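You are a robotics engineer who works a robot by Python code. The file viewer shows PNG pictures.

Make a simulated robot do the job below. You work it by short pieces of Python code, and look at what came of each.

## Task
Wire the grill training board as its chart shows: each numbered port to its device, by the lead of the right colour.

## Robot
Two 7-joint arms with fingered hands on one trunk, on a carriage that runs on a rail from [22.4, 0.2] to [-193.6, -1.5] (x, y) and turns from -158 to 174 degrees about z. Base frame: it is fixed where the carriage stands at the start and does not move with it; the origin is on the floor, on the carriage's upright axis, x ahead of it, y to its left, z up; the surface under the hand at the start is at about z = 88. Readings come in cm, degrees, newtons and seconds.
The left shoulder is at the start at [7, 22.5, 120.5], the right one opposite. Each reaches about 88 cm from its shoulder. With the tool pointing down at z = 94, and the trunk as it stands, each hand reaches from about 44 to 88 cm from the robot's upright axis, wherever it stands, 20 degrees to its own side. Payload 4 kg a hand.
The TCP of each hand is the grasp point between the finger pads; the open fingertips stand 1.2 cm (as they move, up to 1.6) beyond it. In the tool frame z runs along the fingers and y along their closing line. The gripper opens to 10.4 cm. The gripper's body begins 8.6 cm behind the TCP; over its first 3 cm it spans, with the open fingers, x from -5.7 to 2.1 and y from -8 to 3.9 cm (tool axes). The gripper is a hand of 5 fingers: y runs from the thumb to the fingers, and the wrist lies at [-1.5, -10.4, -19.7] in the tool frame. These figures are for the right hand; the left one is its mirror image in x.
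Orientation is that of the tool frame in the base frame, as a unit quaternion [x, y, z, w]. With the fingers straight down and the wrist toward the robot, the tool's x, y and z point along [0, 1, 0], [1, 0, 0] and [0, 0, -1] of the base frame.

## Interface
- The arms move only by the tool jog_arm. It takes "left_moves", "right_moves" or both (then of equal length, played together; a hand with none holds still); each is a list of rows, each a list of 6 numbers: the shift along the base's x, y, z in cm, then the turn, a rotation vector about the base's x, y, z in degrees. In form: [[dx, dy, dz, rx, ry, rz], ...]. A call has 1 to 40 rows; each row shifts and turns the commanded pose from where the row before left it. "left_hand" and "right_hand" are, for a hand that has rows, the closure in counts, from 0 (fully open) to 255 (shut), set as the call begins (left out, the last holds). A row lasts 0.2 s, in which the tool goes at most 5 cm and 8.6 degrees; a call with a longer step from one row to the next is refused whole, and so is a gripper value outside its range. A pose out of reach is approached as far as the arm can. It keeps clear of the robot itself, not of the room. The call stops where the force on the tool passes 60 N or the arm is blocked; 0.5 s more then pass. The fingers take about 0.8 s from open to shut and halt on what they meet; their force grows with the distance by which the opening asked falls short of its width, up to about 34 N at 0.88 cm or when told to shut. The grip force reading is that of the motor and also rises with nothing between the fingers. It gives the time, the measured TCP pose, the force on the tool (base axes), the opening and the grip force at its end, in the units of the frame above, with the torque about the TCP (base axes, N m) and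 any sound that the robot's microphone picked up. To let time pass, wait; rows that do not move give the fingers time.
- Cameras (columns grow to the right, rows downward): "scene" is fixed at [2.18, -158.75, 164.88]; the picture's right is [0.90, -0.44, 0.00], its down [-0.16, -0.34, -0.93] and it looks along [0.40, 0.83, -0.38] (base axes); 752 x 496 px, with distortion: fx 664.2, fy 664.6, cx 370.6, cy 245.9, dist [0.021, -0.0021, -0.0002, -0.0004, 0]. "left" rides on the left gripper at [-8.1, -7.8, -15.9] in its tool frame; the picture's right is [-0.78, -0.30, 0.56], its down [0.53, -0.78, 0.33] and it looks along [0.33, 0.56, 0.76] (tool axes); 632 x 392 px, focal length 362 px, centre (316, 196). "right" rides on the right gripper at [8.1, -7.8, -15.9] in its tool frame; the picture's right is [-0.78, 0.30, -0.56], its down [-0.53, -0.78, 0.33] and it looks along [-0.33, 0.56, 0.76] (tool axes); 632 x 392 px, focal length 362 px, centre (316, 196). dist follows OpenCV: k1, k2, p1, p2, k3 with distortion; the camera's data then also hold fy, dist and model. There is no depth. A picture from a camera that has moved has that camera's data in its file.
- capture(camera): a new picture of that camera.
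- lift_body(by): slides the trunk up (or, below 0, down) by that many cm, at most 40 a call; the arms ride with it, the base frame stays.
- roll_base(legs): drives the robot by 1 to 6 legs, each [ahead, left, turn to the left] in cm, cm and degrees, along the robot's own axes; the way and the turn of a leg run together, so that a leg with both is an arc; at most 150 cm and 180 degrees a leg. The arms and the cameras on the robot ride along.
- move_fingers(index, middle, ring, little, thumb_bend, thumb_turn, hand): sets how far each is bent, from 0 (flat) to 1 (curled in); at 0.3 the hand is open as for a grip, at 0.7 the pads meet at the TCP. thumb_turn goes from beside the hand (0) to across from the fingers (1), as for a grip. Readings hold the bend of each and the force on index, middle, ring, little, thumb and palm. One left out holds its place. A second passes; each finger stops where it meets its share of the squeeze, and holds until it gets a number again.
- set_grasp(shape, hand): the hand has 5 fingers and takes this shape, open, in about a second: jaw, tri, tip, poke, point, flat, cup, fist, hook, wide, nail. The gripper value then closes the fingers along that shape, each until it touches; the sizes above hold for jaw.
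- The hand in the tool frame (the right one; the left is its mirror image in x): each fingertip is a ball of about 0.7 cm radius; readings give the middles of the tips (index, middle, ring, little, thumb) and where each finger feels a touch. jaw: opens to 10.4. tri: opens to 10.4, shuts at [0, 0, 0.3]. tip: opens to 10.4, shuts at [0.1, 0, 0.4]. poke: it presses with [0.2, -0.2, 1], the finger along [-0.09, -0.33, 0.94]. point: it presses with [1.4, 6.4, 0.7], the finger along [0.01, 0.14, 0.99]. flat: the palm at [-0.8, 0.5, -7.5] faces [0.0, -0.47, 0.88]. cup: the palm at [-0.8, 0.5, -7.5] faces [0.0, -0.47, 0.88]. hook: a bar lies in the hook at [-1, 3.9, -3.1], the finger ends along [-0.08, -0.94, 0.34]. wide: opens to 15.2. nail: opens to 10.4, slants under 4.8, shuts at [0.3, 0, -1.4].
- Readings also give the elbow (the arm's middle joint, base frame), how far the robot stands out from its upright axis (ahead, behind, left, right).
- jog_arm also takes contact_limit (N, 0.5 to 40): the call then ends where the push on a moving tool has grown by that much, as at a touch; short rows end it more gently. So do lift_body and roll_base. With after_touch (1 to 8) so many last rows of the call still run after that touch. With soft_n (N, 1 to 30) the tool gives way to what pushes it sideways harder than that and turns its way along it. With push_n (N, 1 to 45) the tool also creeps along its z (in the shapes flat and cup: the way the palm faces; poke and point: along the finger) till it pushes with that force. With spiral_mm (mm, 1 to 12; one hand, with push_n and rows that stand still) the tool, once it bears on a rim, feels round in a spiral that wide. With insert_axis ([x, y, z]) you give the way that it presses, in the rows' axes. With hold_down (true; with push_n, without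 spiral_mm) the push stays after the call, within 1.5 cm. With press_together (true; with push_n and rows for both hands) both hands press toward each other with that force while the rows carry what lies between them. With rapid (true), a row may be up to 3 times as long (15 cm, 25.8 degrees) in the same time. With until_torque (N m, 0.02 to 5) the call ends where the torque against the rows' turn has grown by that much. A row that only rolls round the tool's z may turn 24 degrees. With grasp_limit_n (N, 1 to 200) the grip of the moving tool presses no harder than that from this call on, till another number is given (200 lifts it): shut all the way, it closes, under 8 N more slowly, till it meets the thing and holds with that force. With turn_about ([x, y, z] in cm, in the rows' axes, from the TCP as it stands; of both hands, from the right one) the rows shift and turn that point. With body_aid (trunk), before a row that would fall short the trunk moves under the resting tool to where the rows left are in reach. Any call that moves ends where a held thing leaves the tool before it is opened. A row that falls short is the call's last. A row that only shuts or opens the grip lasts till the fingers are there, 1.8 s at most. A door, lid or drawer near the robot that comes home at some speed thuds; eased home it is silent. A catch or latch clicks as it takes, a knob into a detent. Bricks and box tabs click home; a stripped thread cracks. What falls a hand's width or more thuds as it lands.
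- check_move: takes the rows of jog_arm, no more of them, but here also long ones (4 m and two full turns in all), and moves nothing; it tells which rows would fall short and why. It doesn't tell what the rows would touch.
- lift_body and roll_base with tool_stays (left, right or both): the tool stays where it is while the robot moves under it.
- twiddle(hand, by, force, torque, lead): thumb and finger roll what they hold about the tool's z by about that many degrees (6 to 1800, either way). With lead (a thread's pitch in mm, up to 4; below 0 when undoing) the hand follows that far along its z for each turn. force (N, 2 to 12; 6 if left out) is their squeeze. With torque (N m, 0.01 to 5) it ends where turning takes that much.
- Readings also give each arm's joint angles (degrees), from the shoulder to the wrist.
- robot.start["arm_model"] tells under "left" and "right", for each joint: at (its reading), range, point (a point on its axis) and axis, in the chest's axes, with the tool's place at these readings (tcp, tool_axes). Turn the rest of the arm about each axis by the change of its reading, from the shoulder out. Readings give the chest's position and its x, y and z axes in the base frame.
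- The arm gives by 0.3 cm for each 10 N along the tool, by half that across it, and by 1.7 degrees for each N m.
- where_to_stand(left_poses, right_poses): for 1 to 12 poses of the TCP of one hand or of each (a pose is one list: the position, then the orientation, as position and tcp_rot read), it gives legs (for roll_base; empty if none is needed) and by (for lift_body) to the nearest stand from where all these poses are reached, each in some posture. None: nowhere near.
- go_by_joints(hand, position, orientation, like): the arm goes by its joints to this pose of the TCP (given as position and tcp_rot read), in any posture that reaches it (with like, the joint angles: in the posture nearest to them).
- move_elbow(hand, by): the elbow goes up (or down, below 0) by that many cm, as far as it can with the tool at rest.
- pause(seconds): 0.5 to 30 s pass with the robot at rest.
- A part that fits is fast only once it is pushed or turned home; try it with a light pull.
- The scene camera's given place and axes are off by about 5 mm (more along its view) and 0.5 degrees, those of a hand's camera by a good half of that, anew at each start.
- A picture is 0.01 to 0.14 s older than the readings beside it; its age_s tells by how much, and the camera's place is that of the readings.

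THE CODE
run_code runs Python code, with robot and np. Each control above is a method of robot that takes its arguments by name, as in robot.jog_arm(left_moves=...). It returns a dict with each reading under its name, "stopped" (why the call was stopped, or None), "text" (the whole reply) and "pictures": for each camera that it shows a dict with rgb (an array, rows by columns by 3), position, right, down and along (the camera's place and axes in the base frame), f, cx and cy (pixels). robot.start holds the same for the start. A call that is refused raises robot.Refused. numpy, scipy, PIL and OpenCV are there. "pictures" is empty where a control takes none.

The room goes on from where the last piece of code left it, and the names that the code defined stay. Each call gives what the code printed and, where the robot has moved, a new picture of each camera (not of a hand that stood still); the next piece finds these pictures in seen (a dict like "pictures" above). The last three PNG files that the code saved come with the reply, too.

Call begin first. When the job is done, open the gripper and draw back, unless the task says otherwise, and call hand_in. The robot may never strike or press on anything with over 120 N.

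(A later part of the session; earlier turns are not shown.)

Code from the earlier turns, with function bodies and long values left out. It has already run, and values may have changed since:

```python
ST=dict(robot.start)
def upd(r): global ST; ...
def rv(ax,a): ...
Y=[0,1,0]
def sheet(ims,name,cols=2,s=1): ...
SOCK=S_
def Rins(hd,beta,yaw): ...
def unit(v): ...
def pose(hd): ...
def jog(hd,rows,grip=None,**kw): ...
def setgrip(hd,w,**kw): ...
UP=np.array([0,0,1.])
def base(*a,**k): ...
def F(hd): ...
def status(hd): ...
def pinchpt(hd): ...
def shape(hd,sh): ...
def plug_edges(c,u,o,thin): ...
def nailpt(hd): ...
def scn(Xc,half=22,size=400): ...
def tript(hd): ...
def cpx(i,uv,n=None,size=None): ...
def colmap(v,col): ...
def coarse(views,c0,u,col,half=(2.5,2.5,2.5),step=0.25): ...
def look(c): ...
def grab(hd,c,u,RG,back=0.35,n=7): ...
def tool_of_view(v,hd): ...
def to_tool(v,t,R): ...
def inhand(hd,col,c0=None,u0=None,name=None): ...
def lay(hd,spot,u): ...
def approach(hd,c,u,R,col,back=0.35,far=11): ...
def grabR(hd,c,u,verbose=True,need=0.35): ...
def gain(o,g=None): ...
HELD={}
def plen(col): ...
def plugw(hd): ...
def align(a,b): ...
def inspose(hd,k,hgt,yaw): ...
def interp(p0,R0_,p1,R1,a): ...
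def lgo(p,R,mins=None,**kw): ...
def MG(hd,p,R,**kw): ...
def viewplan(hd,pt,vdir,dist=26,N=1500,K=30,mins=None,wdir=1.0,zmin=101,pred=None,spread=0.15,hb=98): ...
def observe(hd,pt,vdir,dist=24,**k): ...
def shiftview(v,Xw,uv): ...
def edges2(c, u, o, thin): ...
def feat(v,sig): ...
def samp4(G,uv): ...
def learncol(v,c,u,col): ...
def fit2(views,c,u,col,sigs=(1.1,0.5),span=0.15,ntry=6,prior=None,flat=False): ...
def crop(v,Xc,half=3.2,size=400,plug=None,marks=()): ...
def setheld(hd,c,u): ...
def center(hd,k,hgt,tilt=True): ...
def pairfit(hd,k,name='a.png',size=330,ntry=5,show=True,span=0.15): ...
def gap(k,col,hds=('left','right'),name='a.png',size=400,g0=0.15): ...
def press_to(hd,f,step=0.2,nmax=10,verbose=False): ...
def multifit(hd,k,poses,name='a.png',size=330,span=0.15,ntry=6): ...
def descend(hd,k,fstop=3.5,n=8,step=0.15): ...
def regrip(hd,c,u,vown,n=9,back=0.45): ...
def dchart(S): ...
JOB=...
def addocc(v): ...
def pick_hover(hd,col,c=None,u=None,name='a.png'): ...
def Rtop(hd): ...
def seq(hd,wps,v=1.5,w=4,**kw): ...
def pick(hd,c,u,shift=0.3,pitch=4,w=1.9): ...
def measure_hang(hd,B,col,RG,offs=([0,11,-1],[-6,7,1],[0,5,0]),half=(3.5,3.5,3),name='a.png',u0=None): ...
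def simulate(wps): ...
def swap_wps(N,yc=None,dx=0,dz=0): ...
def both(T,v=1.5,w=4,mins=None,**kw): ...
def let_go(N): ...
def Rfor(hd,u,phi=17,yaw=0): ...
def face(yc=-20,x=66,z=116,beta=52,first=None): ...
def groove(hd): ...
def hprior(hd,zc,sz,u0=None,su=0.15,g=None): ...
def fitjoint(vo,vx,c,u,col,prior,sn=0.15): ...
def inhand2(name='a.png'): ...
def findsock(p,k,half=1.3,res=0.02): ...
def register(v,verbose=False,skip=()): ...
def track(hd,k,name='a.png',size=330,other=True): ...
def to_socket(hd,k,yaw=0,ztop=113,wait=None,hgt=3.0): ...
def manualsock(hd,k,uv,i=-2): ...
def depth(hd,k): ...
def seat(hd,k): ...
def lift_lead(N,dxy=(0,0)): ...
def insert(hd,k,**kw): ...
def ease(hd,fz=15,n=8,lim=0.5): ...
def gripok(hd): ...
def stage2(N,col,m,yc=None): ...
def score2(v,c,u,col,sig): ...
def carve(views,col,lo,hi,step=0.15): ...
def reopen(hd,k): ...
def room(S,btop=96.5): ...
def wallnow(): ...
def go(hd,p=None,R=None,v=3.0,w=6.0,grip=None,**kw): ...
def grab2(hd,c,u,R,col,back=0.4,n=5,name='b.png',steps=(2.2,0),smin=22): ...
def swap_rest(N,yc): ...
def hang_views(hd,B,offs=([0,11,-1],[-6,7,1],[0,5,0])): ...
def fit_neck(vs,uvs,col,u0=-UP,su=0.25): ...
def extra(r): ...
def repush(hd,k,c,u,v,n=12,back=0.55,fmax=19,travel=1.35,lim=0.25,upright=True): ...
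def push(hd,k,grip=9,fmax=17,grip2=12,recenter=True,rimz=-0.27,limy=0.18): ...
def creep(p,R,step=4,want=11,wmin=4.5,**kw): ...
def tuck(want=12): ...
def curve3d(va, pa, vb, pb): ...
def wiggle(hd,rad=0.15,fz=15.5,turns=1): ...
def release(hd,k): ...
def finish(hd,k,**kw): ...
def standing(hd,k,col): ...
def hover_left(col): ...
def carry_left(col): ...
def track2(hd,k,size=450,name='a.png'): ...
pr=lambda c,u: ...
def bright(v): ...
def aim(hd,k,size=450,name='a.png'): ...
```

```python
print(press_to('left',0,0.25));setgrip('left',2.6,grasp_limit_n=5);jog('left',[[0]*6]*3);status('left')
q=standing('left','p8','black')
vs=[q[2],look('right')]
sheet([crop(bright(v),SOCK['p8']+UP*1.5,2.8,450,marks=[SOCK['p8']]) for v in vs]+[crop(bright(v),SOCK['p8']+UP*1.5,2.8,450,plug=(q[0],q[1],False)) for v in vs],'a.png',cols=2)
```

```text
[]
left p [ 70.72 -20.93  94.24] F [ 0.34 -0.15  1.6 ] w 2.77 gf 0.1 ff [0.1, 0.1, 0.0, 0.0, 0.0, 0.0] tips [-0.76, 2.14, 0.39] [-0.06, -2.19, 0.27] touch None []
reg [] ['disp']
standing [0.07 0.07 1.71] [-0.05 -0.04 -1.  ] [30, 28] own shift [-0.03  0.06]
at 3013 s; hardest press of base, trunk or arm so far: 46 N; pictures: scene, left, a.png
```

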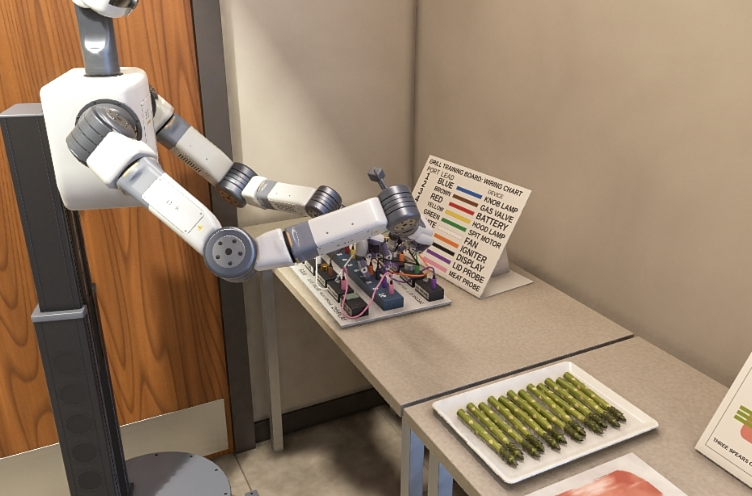

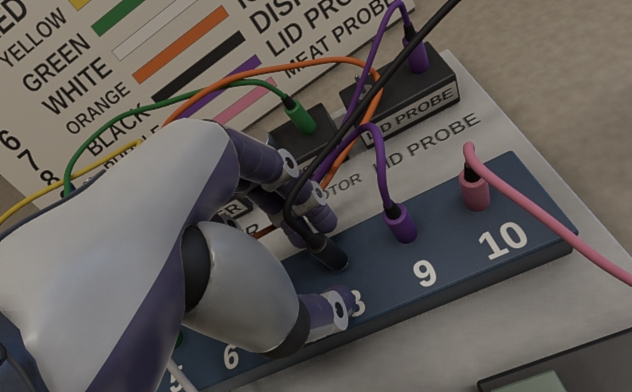

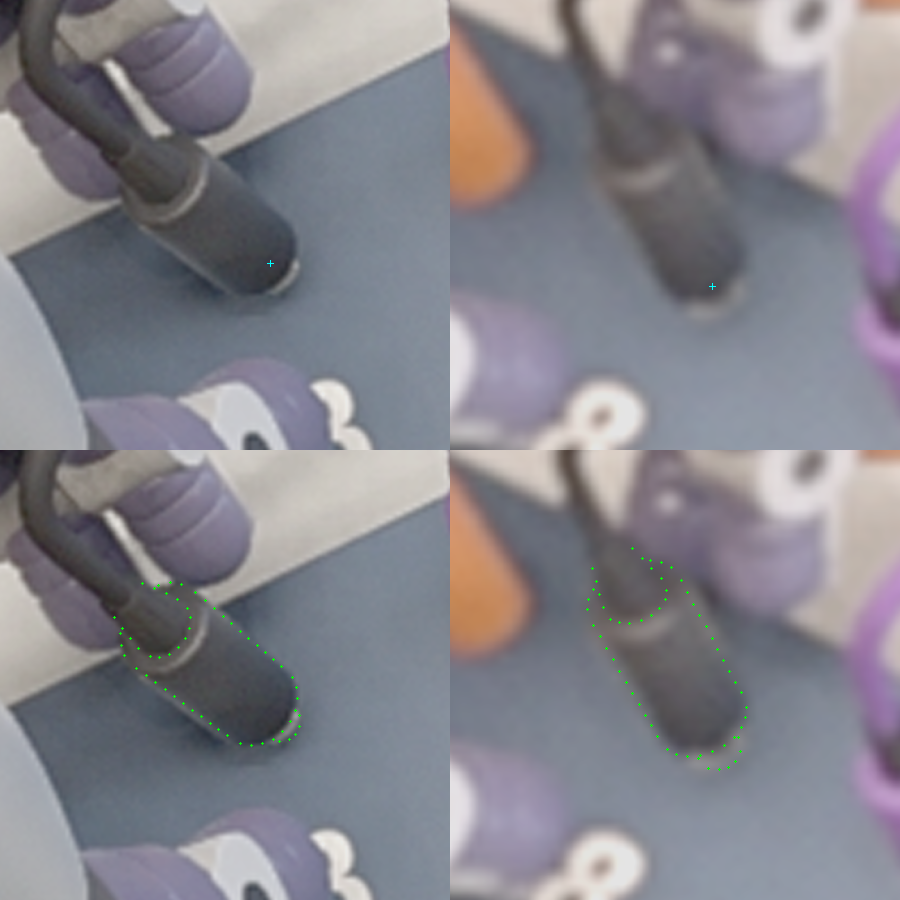

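```python
t,R=pose('left');go('left',t+[0,0,0.3],rv(Y,-3)*R,v=0.5)
q=standing('left','p8','black')
res=repush('left','p8',*q,n=11,travel=1.6,lim=0.3,fmax=20)
```

```text
reg [] ['disp']
standing [0.07 0.07 1.7 ] [-0.05 -0.04 -1.  ] [32, 33] own shift [-0.07  0.07]
regrip shift [ 0.46 -0.26  0.08]
left p [ 71.19 -21.26  94.58] F [-0.92  0.21 -0.01] w 0.24 gf 11.0 ff [4.4, 7.4, 0.0, 0.0, 10.3, 0.0] tips [-0.88, 0.59, 0.47] [0.02, -1.04, 0.35] touch [[-0.34, 0.32, 0.2], [0.53, 0.43, 0.43], -, -, [0.0, -0.57, 0.36]] []
repush snap 0.15:1.1(-0.9,-0.2) 0.30:3.4(-0.1,0.7) 0.45:5.7(0.0,0.7) 0.60:7.9(-0.1,0.9) 0.75:9.9(-0.5,0.3) 0.85:10.5(-0.1,0.4) 0.95:11.6(-0.1,0.1) 1.05:13.4(0.1,0.7) 1.11:13.3(-0.4,0.4) 1.17:13.2(-0.5,-0.3) 1.23:12.2(0.1,-0.6) 1.33:12.1(0.2,-0.6) [-0.09  0.08]
left p [ 71.03 -21.26  93.95] F [ 0.16 -0.56 12.11] w 0.32 gf 11.2 ff [5.9, 8.4, 0.0, 0.0, 13.2, 0.0] tips [-0.92, 0.48, 0.49] [-0.07, -1.01, 0.36] touch [[-0.35, 0.26, 0.32], [0.6, 0.49, 0.37], -, -, [-0.04, -0.51, 0.29]] ['heard: snap']
seated at [ 0.8  -0.33 13.9 ] []
left p [ 70.57 -18.77  99.82] F [-0.1  0.3  0.2] w 2.55 gf 0.0 ff [0.1, 0.0, 0.0, 0.0, 0.0, 0.0] tips [-0.97, 2.02, 0.45] [-0.01, -2.16, 0.3] touch None []
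sounds []
gap p8 0.26 per view [0.3 0.2] [30. 48.]
at 3036 s; hardest press of base, trunk or arm so far: 46 N; pictures: scene, left, a.png, b.png
```

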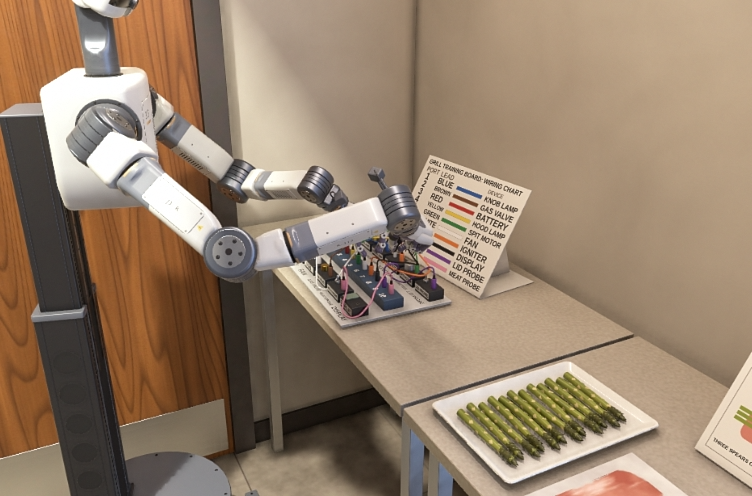

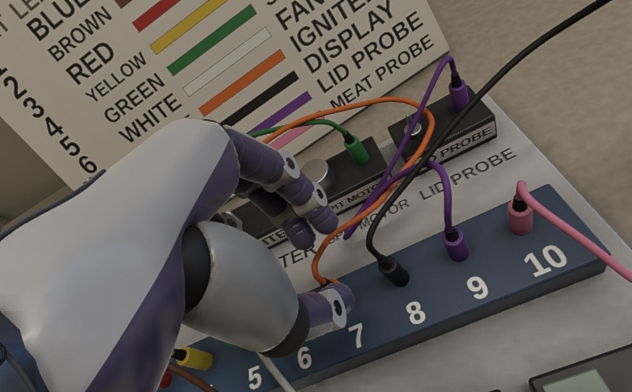

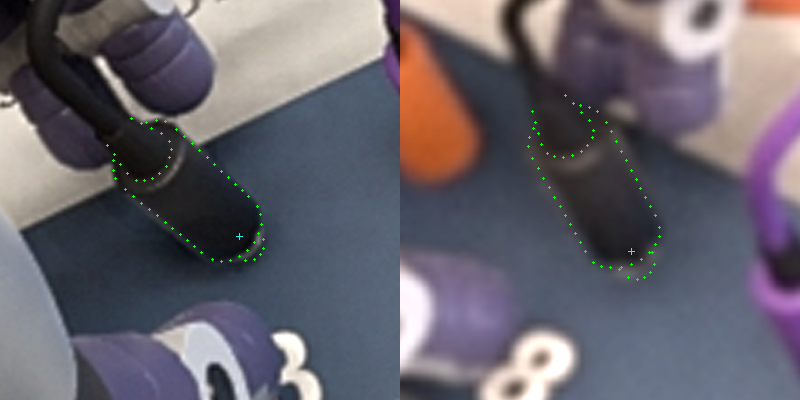

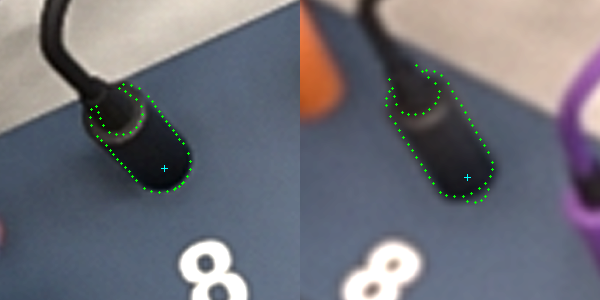

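```python
t,R=pose('left'); print(MG('left',t+[-1,0,5],R,mins=dict(board=-3),contact_limit=3,v=1),MG('left',t+[-3,3,12],R,contact_limit=3),F('left'),wallnow())
tuck(16)
print(base(7,-16,None,order='xh'),wallnow())
print(to_socket('right','disp',yaw=0,wait=[1,18,110],ztop=109),wallnow())
aim('right','disp')
```

```text
True True [-0.2  0.2 -0.9] 15.1
True 16.8
True 9.3
aim ['disp'] ['disp'] vis-est [-0.05 -0.06 -0.01] tip-socket [-0.02 -0.06  2.92] tilt [ 0. -0.]
at 3053 s; hardest press of base, trunk or arm so far: 46 N; pictures: scene, right, left, a.png
```

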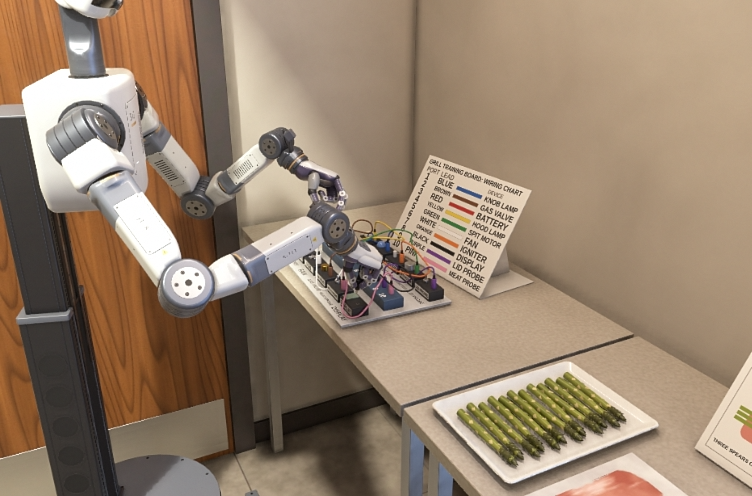

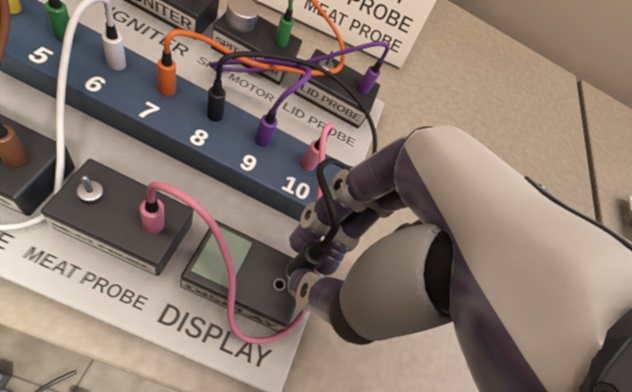

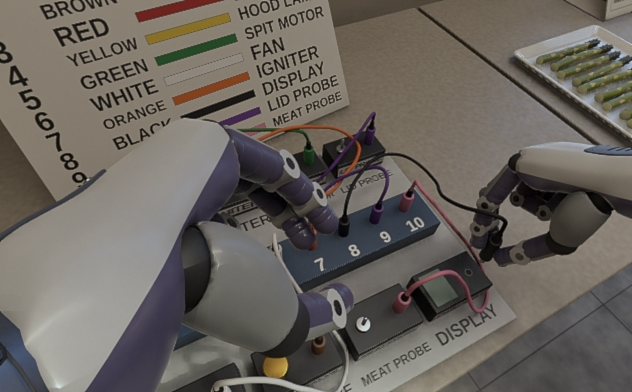

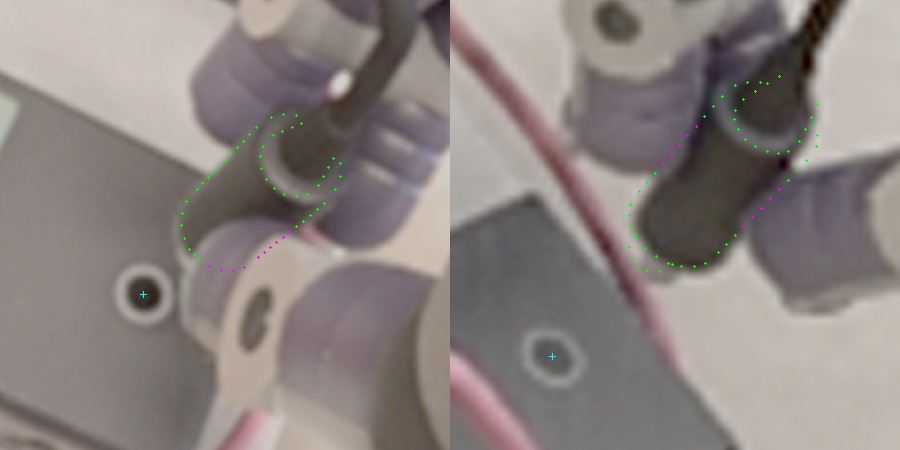

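```python
H=HELD['right'];H['c']=np.array([0.26,0.04,0.77]);H['u']=unit([-0.215,0.015,0.97])
center('right','disp',1.2);aim('right','disp')
```

```text
aim ['disp'] ['disp'] vis-est [ 0.01 -0.07  0.02] tip-socket [ 0.04 -0.09  1.22] tilt [-0. -0.]
at 3054 s; hardest press of base, trunk or arm so far: 46 N; pictures: scene, right, a.png
```

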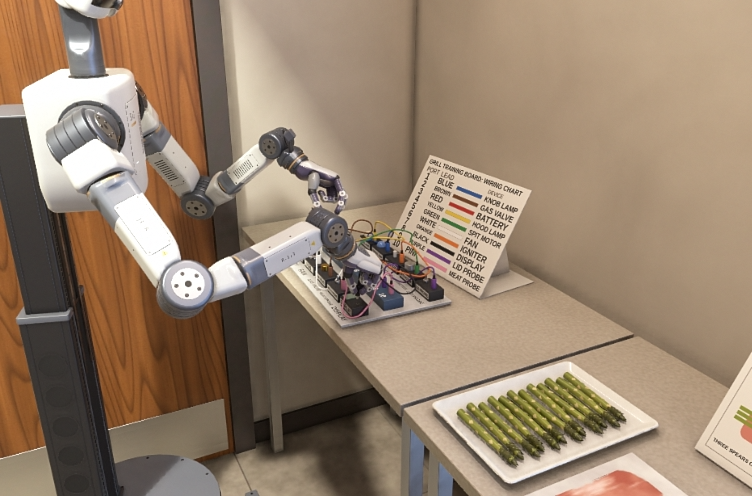

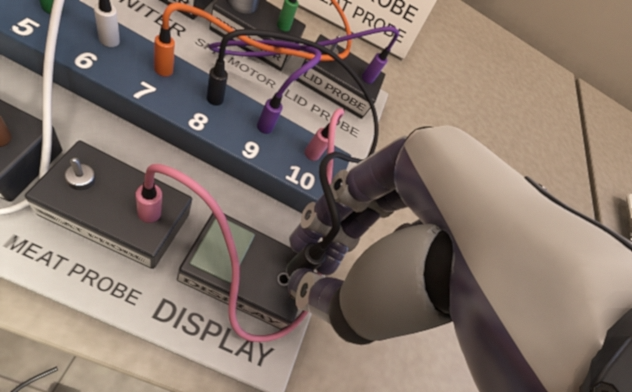

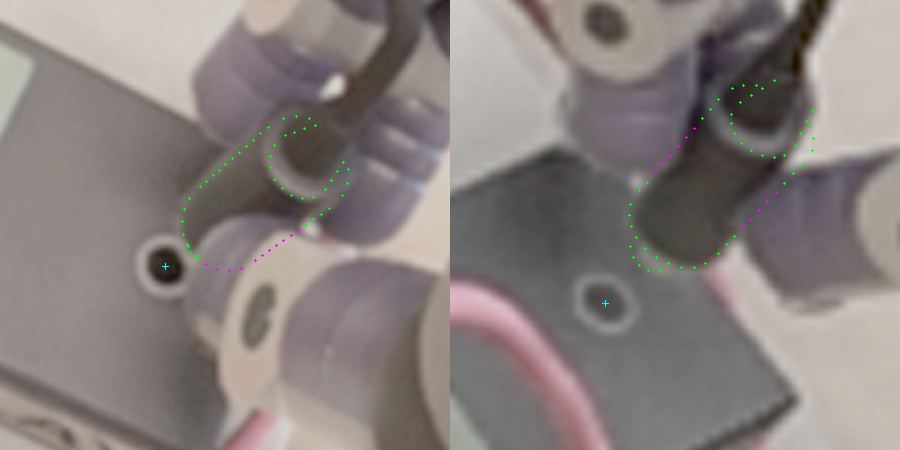

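```python
H['c']=np.array([0.28,0.08,0.76]);H['u']=unit([-0.235,-0.025,0.97])
print(finish('right','disp',limy=0.25))
```

```text
push right disp snap 0.11:-0.2(-0.4,-0.1) -0.04:-0.5(0.1,0.3) -0.19:-0.4(-0.1,0.2) -0.34:0.8(0.3,-0.4) -0.49:2.1(0.1,-0.8) -0.59:3.1(0.2,-0.5) -0.74:3.6(-0.2,-0.4) -0.89:4.4(-0.1,-0.6) -1.04:5.3(-0.5,-0.0) -1.19:5.8(-0.8,-0.4) -1.34:7.5(-0.1,-0.9) -1.49:8.5(-1.2,-0.6) -1.59:8.6(-0.4,-0.7) -1.69:9.7(0.0,0.3) -1.79:11.5(-0.6,0.4) -1.89:9.6(-0.6,-0.5) lat [-0.24 -0.11]
right p [ 60.91 -31.18  93.61] F [-0.55 -0.46  9.55] w 0.25 gf 12.0 ff [11.9, 3.4, 0.1, 0.0, 10.7, 0.0] tips [0.89, 0.98, 0.39] [0.05, -0.93, 0.31] touch [[0.63, 0.76, 0.41], [-0.41, 0.19, 0.68], -, -, [0.16, -0.43, 0.26]] ['heard: snap']
seated at [-0.01  0.1  12.44] []
right p [ 60.35 -33.64  99.25] F [ 0.4  0.2 -0.1] w 2.89 gf 0.1 ff [0.1, 0.0, 0.1, 0.1, 0.1, 0.0] tips [0.88, 2.0, 0.35] [-0.07, -2.14, 0.19] touch None []
sounds []
gap disp 0.2 per view [0.02 0.48] [56. 37.]
snap
at 3079 s; hardest press of base, trunk or arm so far: 46 N; pictures: scene, right, b.png
```

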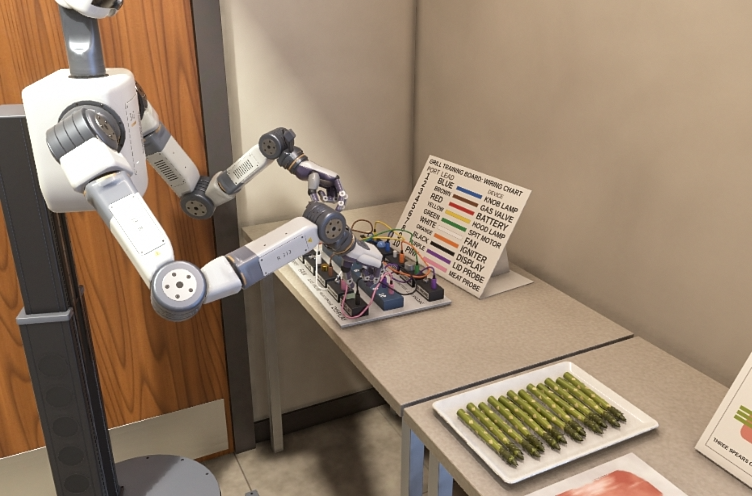

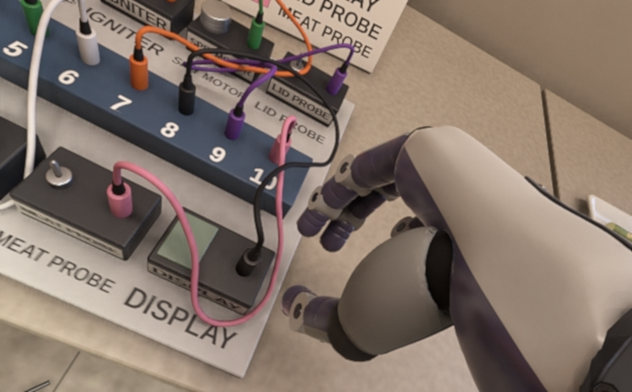

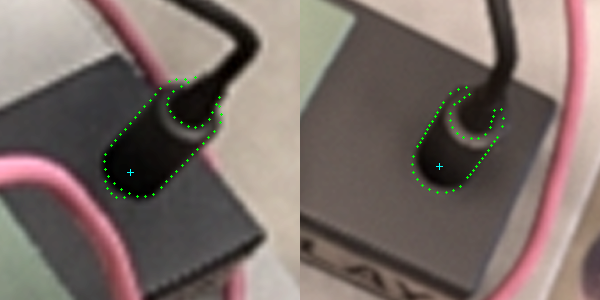

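```python
t,R=pose('right'); print(MG('right',t+[-1,-2,5],R,mins=dict(board=-3),contact_limit=3,v=1),MG('right',[58,-42,114],Rins('right',15,0),contact_limit=3),F('right'))
print(creep([60,-2,128],Rins('left',15,0),want=14,step=6));tuck(14)
print(base(-8,-14,132,stay=None,order='xhz'),wallnow(),pose('left')[0],pose('right')[0])
Rv=rv(Y,-35)*Rins('right',0,0)
VV=[]
for y in(-38,-24):
    ok=MG('right',[50,y,101],Rv,v=2,w=5);print(ok,ST['right_joint angles'])
    if ok: upd(robot.pause(seconds=0.5));VV.append(look('right'))
import PIL.Image as I
for i,v in enumerate(VV): I.fromarray(v['rgb']).resize((1264,784),I.BICUBIC).save('v%d.png'%i)
```

```text
True True [-1.1 -0.1  1. ]
NOT MOVED left [ 60.  -2. 128.] every row is in reach {'wall': 2.7, 'back': 52.3, 'table': 25.9, 'board': 22.6, 'chart': 40.5, 'other': 29.0, 'err': 0.0}
creep stopped [10.2, 12.0, 9.5, 9.5] [49.0, 19.2, -26.2, 123.4, 30.7, -115.2, 64.0]
False
True 8.0 [ 45.68  -2.72 120.21] [ 44.2  -40.42 110.63]
True [15.7, 30.3, -17.5, 100.2, 21.9, -33.6, 12.4]
True [13.1, 12.0, -23.0, 107.7, -2.0, -44.6, 18.6]
at 3102 s; hardest press of base, trunk or arm so far: 46 N; pictures: scene, right, left, v0.png, v1.png
```

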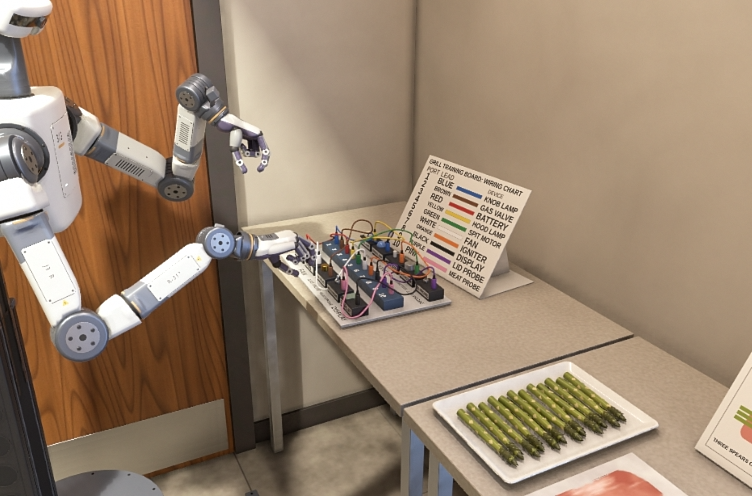

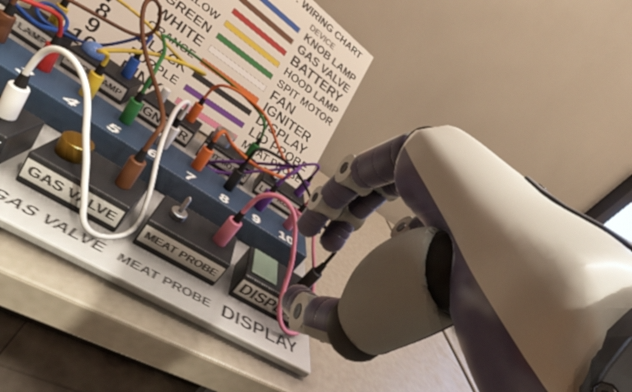

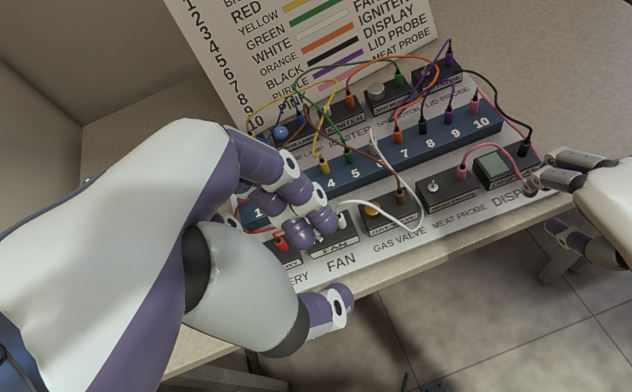

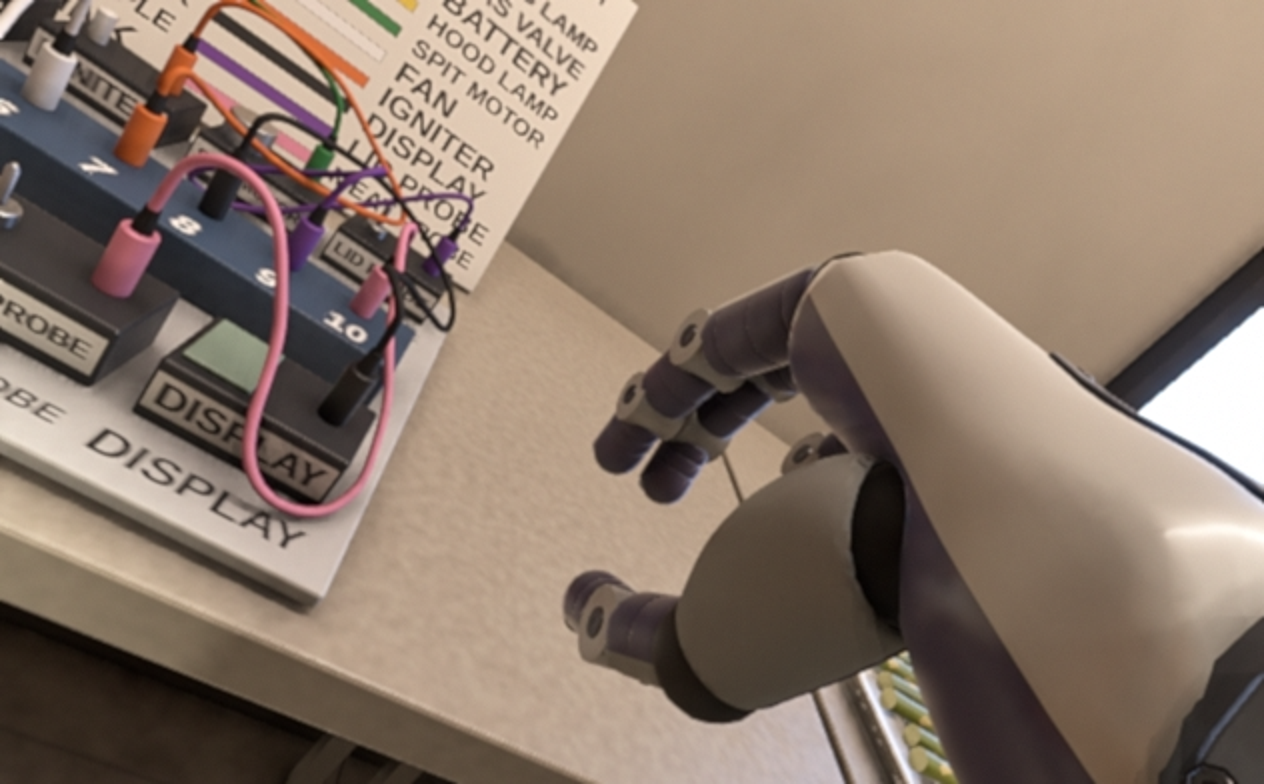

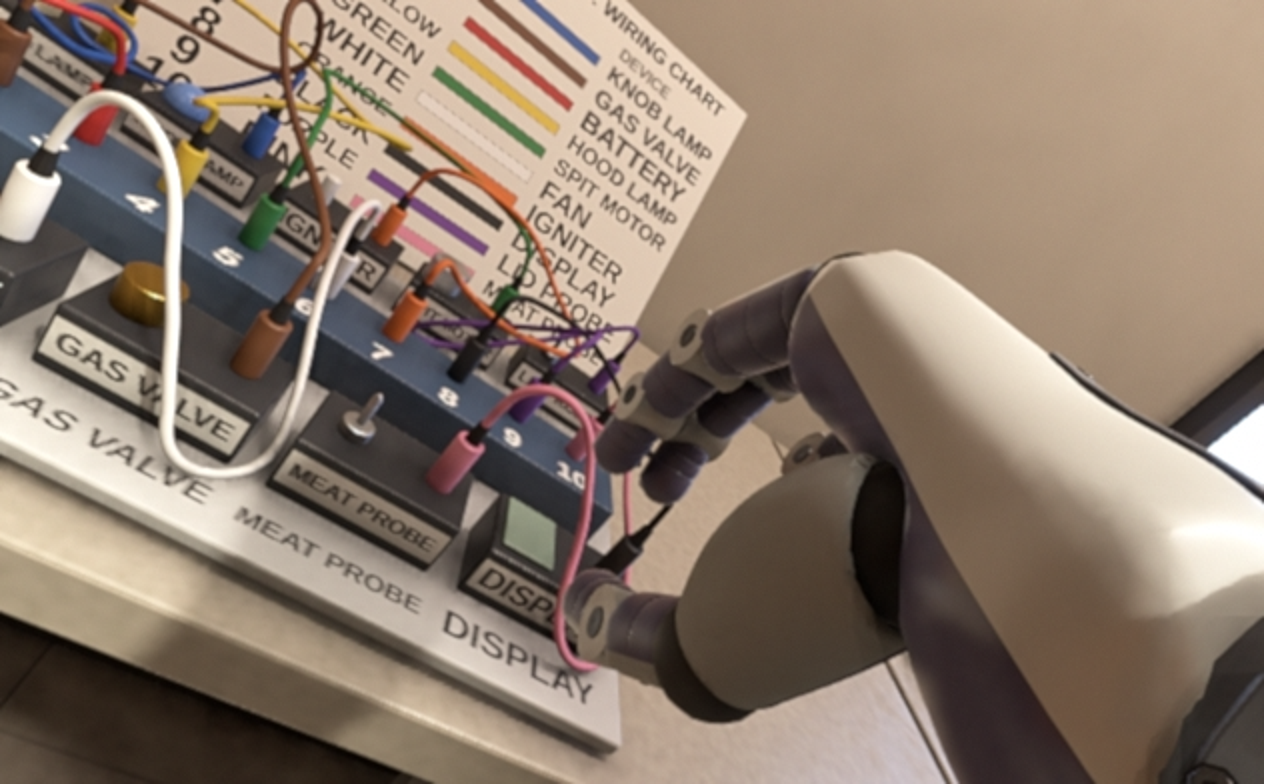

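```python
print(SOCK)
print(JOB)
from PIL import Image
s=robot.capture(camera='scene')
Image.fromarray(s['pictures']['scene']['rgb']).save('scene_now.png')
r=robot.capture(camera='right')
Image.fromarray(r['pictures']['right']['rgb']).resize((1264,784),Image.LANCZOS).save('right_now.png')
l=robot.capture(camera='left')
Image.fromarray(l['pictures']['left']['rgb']).resize((1264,784),Image.LANCZOS).save('left_now.png')
```

```text
{'p1': array([71.83,  6.82, 91.93]), 'p2': array([71.72,  2.82, 91.93]), 'p3': array([71.61, -1.18, 91.93]), 'p4': array([71.5 , -5.18, 91.93]), 'p5': array([71.4 , -9.18, 91.93]), 'p6': array([ 71.3 , -13.18,  91.93]), 'p7': array([ 71.18, -17.19,  91.93]), 'p8': array([ 71.08, -21.19,  91.93]), 'p9': array([ 70.98, -25.19,  91.93]), 'p10': array([ 70.87, -29.19,  91.93]), 'bat': array([62.05,  4.58, 91.94]), 'fan': array([61.81, -4.22, 91.94]), 'gas': array([ 61.58, -13.03,  91.94]), 'meat': array([ 61.34, -21.84,  91.94]), 'disp': array([ 61.11, -30.66,  91.94]), 'hood': array([82.75,  4.02, 91.94]), 'knob': array([82.52, -4.77, 91.94]), 'ign': array([ 82.29, -13.58,  91.94]), 'spit': array([ 82.06, -22.38,  91.94]), 'lid': array([ 81.83, -31.15,  91.94])}
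{'blue': ('p1', 'knob'), 'brown': ('p2', 'gas'), 'red': ('p3', 'bat'), 'yellow': ('p4', 'hood'), 'green': ('p5', 'spit'), 'white': ('p6', 'fan'), 'orange': ('p7', 'ign'), 'black': ('p8', 'disp'), 'purple': ('p9', 'lid'), 'pink': ('p10', 'meat')}
at 3102 s; hardest press of base, trunk or arm so far: 46 N; pictures: scene_now.png, right_now.png, left_now.png
```

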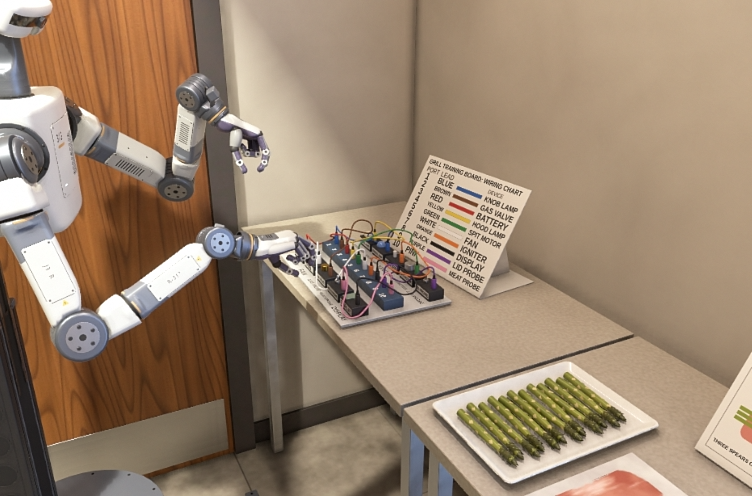

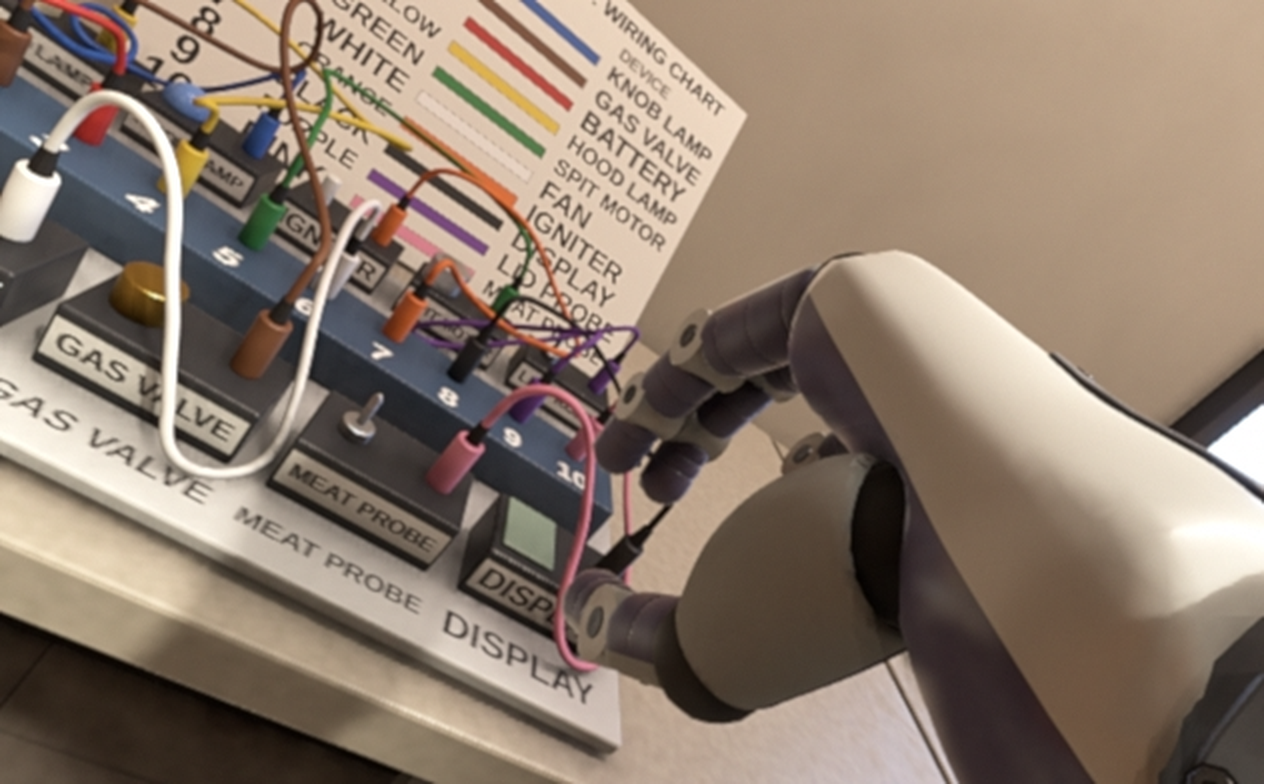

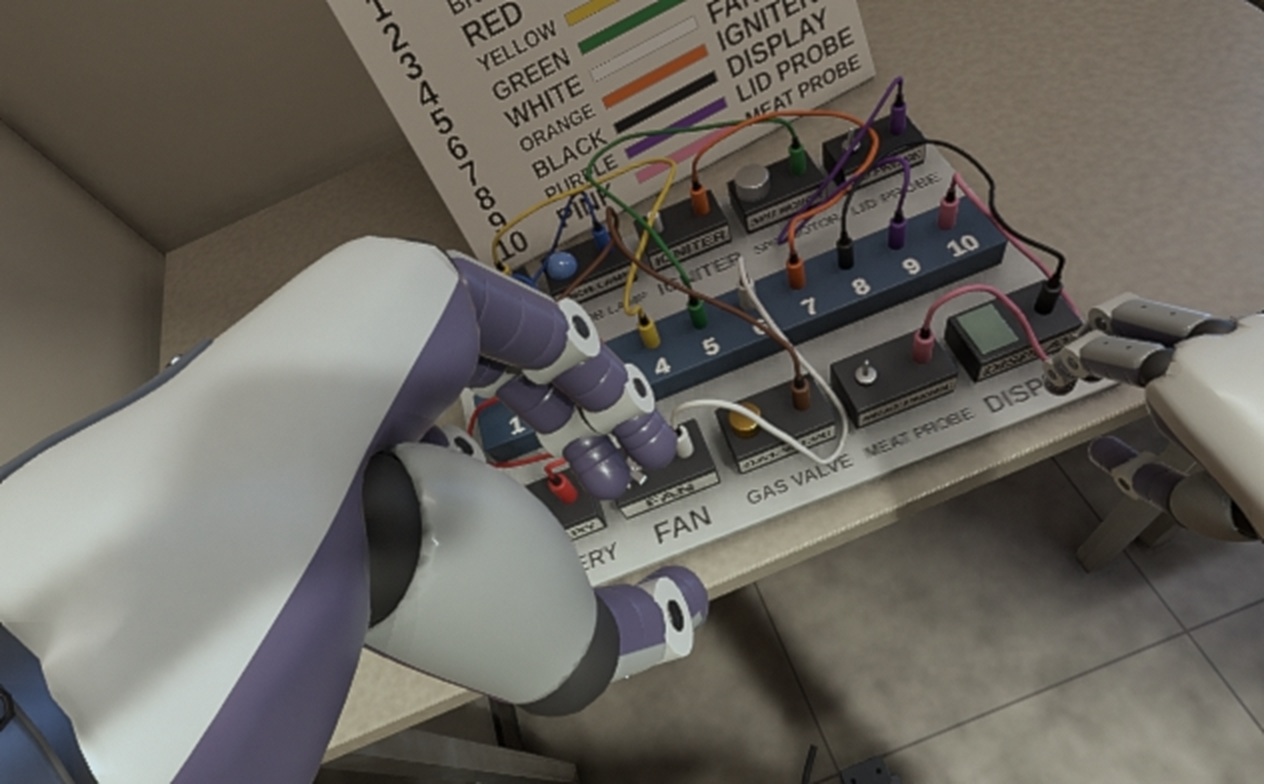

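```python
Rv=rv(Y,-35)*Rins('right',0,0)
r=MG('right',[48,-10,101],Rv)
print(status('right'))
v=look('right')
Image.fromarray(v['rgb']).resize((1580,980),Image.LANCZOS).save('right_now.png')
ims=[crop(v,SOCK[k]+np.array([0,0,1.2]),half=3.2,size=400) for k in ('p1','p2','p3','bat','hood','knob')]
sheet(ims,'s.png',3)
```

```text
right p [ 47.96  -9.96 101.  ] F [-0.3  0.4 -0.1] w 2.89 gf 0.0 ff [0.0, 0.0, 0.1, 0.0, 0.0, 0.1] tips [0.88, 2.0, 0.35] [-0.07, -2.14, 0.19] touch None []
None
at 3104 s; hardest press of base, trunk or arm so far: 46 N; pictures: scene, right, right_now.png, s.png
```

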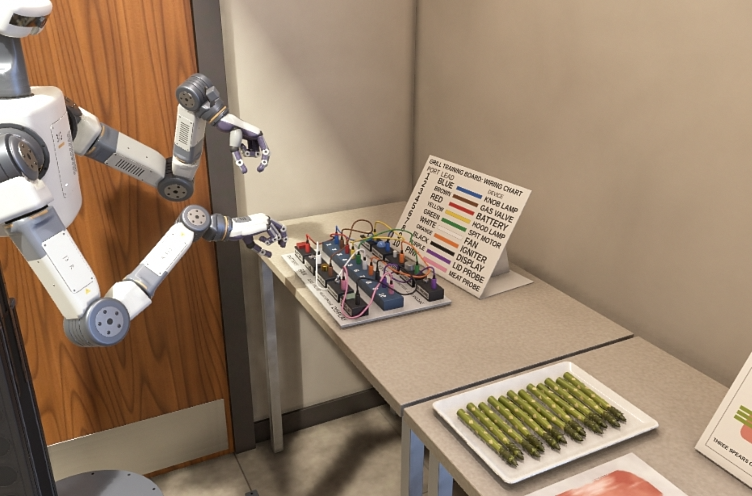

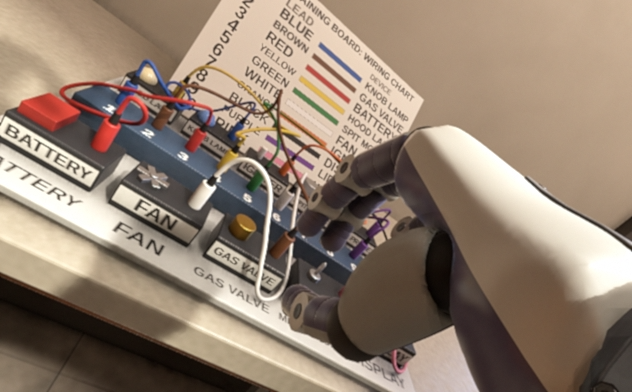

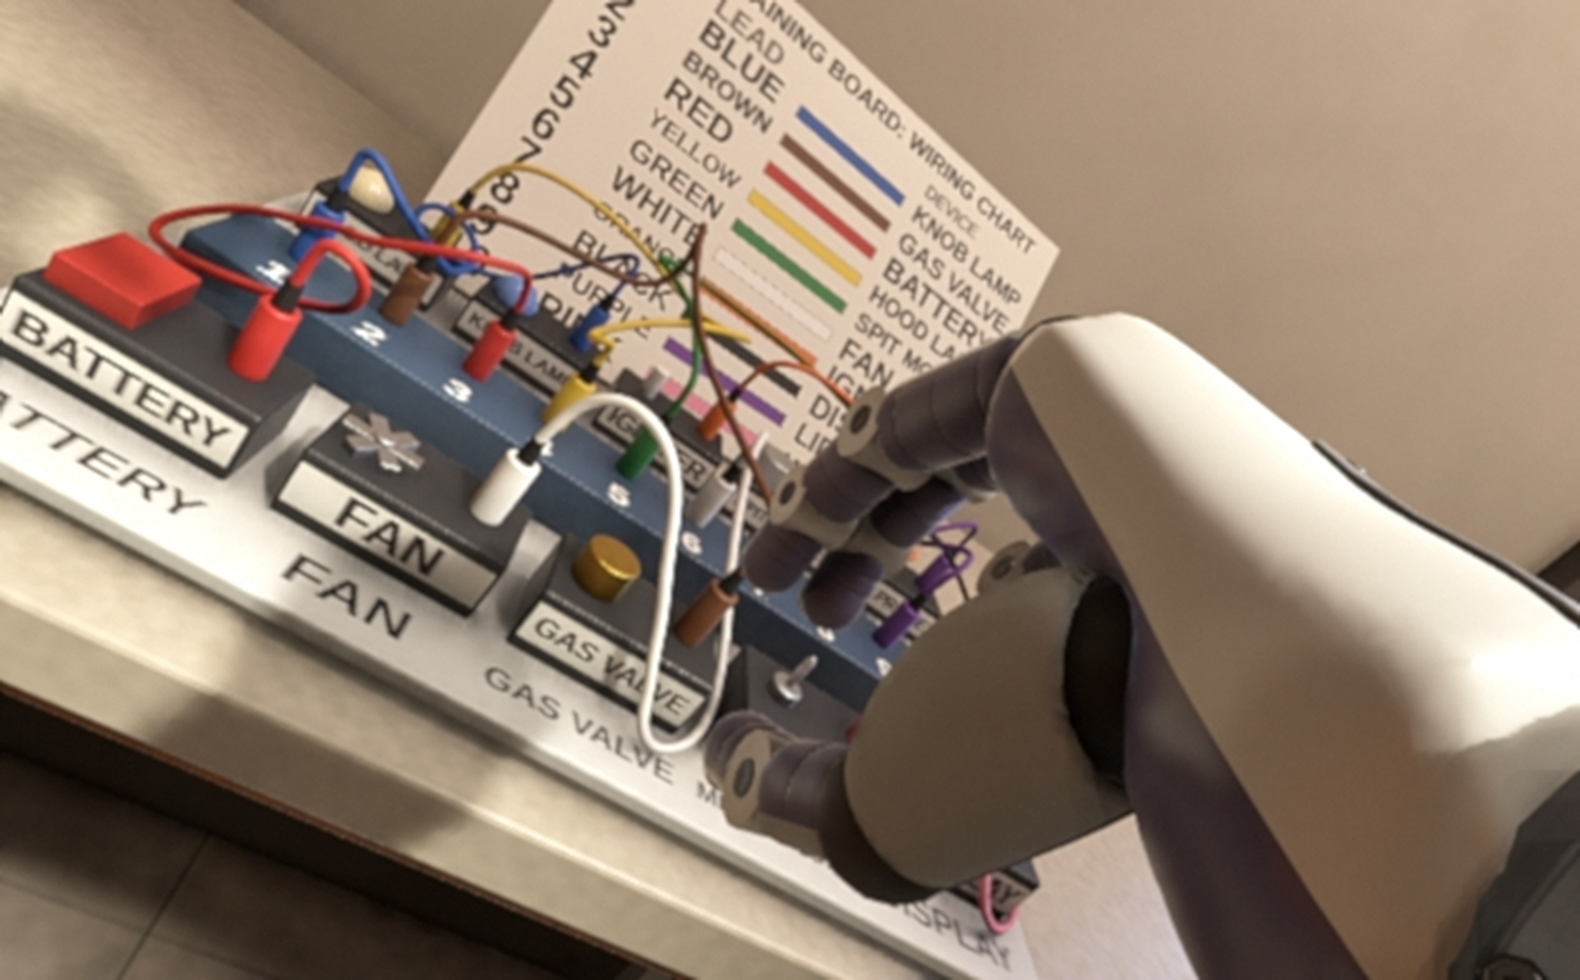

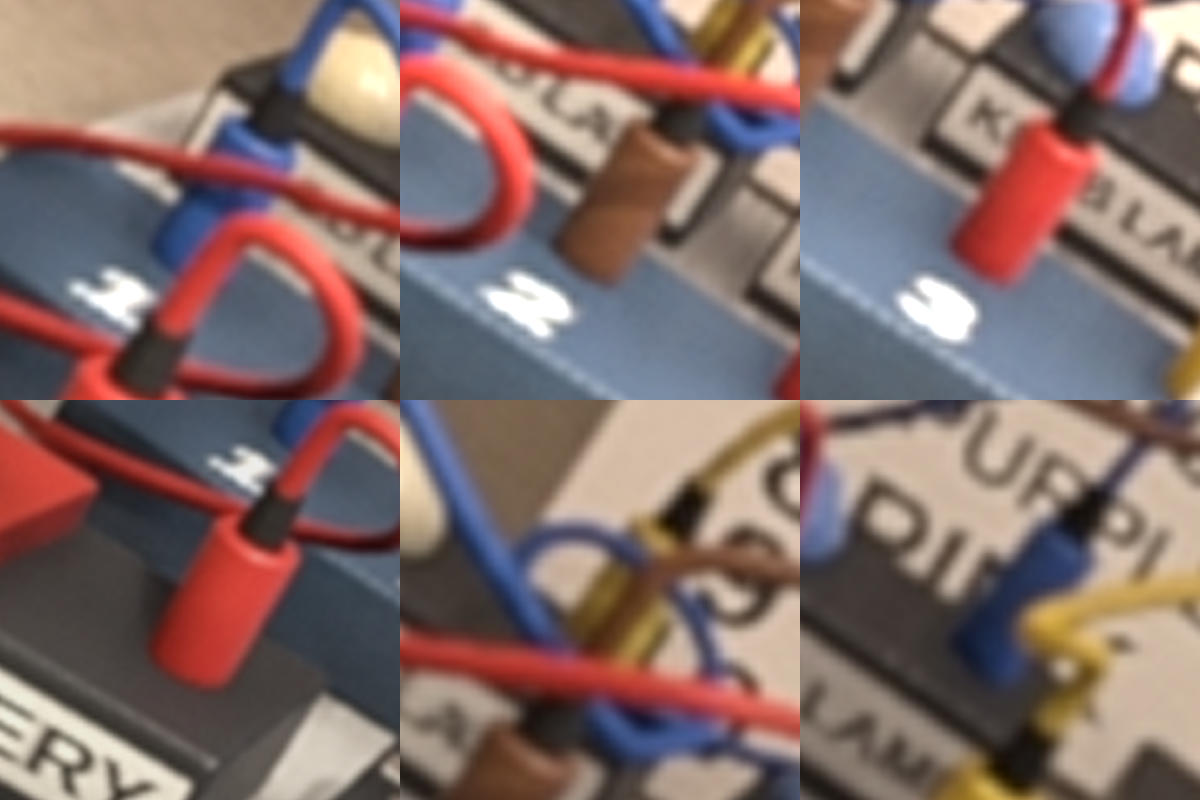

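```python
ims=[]
for p,Rr in (([48,-15,105],rv(Y,-30)*Rins('right',0,0)),([48,-22,107],rv(np.array([0,0,1.]),15)*rv(Y,-28)*Rins('right',0,0))):
    r=MG('right',p,Rr)
    print(status('right'))
    v=look('right')
    ims+=[crop(v,SOCK[k]+np.array([0,0,1.2]),half=3.2,size=400) for k in ('p1','hood','knob')]
sheet(ims,'s.png',3)
Image.fromarray(v['rgb']).resize((1580,980),Image.LANCZOS).save('right_now.png')
```

```text
right p [ 48.05 -14.98 105.01] F [0.2 0.  0.3] w 2.89 gf 0.0 ff [0.1, 0.1, 0.0, 0.0, 0.0, 0.0] tips [0.88, 2.0, 0.35] [-0.07, -2.14, 0.19] touch None []
None
right p [ 48.   -22.05 106.97] F [-0.2  0.9  0.3] w 2.89 gf 0.1 ff [0.0, 0.0, 0.0, 0.0, 0.0, 0.0] tips [0.88, 2.0, 0.35] [-0.07, -2.14, 0.19] touch None []
None
at 3107 s; hardest press of base, trunk or arm so far: 46 N; pictures: scene, right, s.png, right_now.png
```

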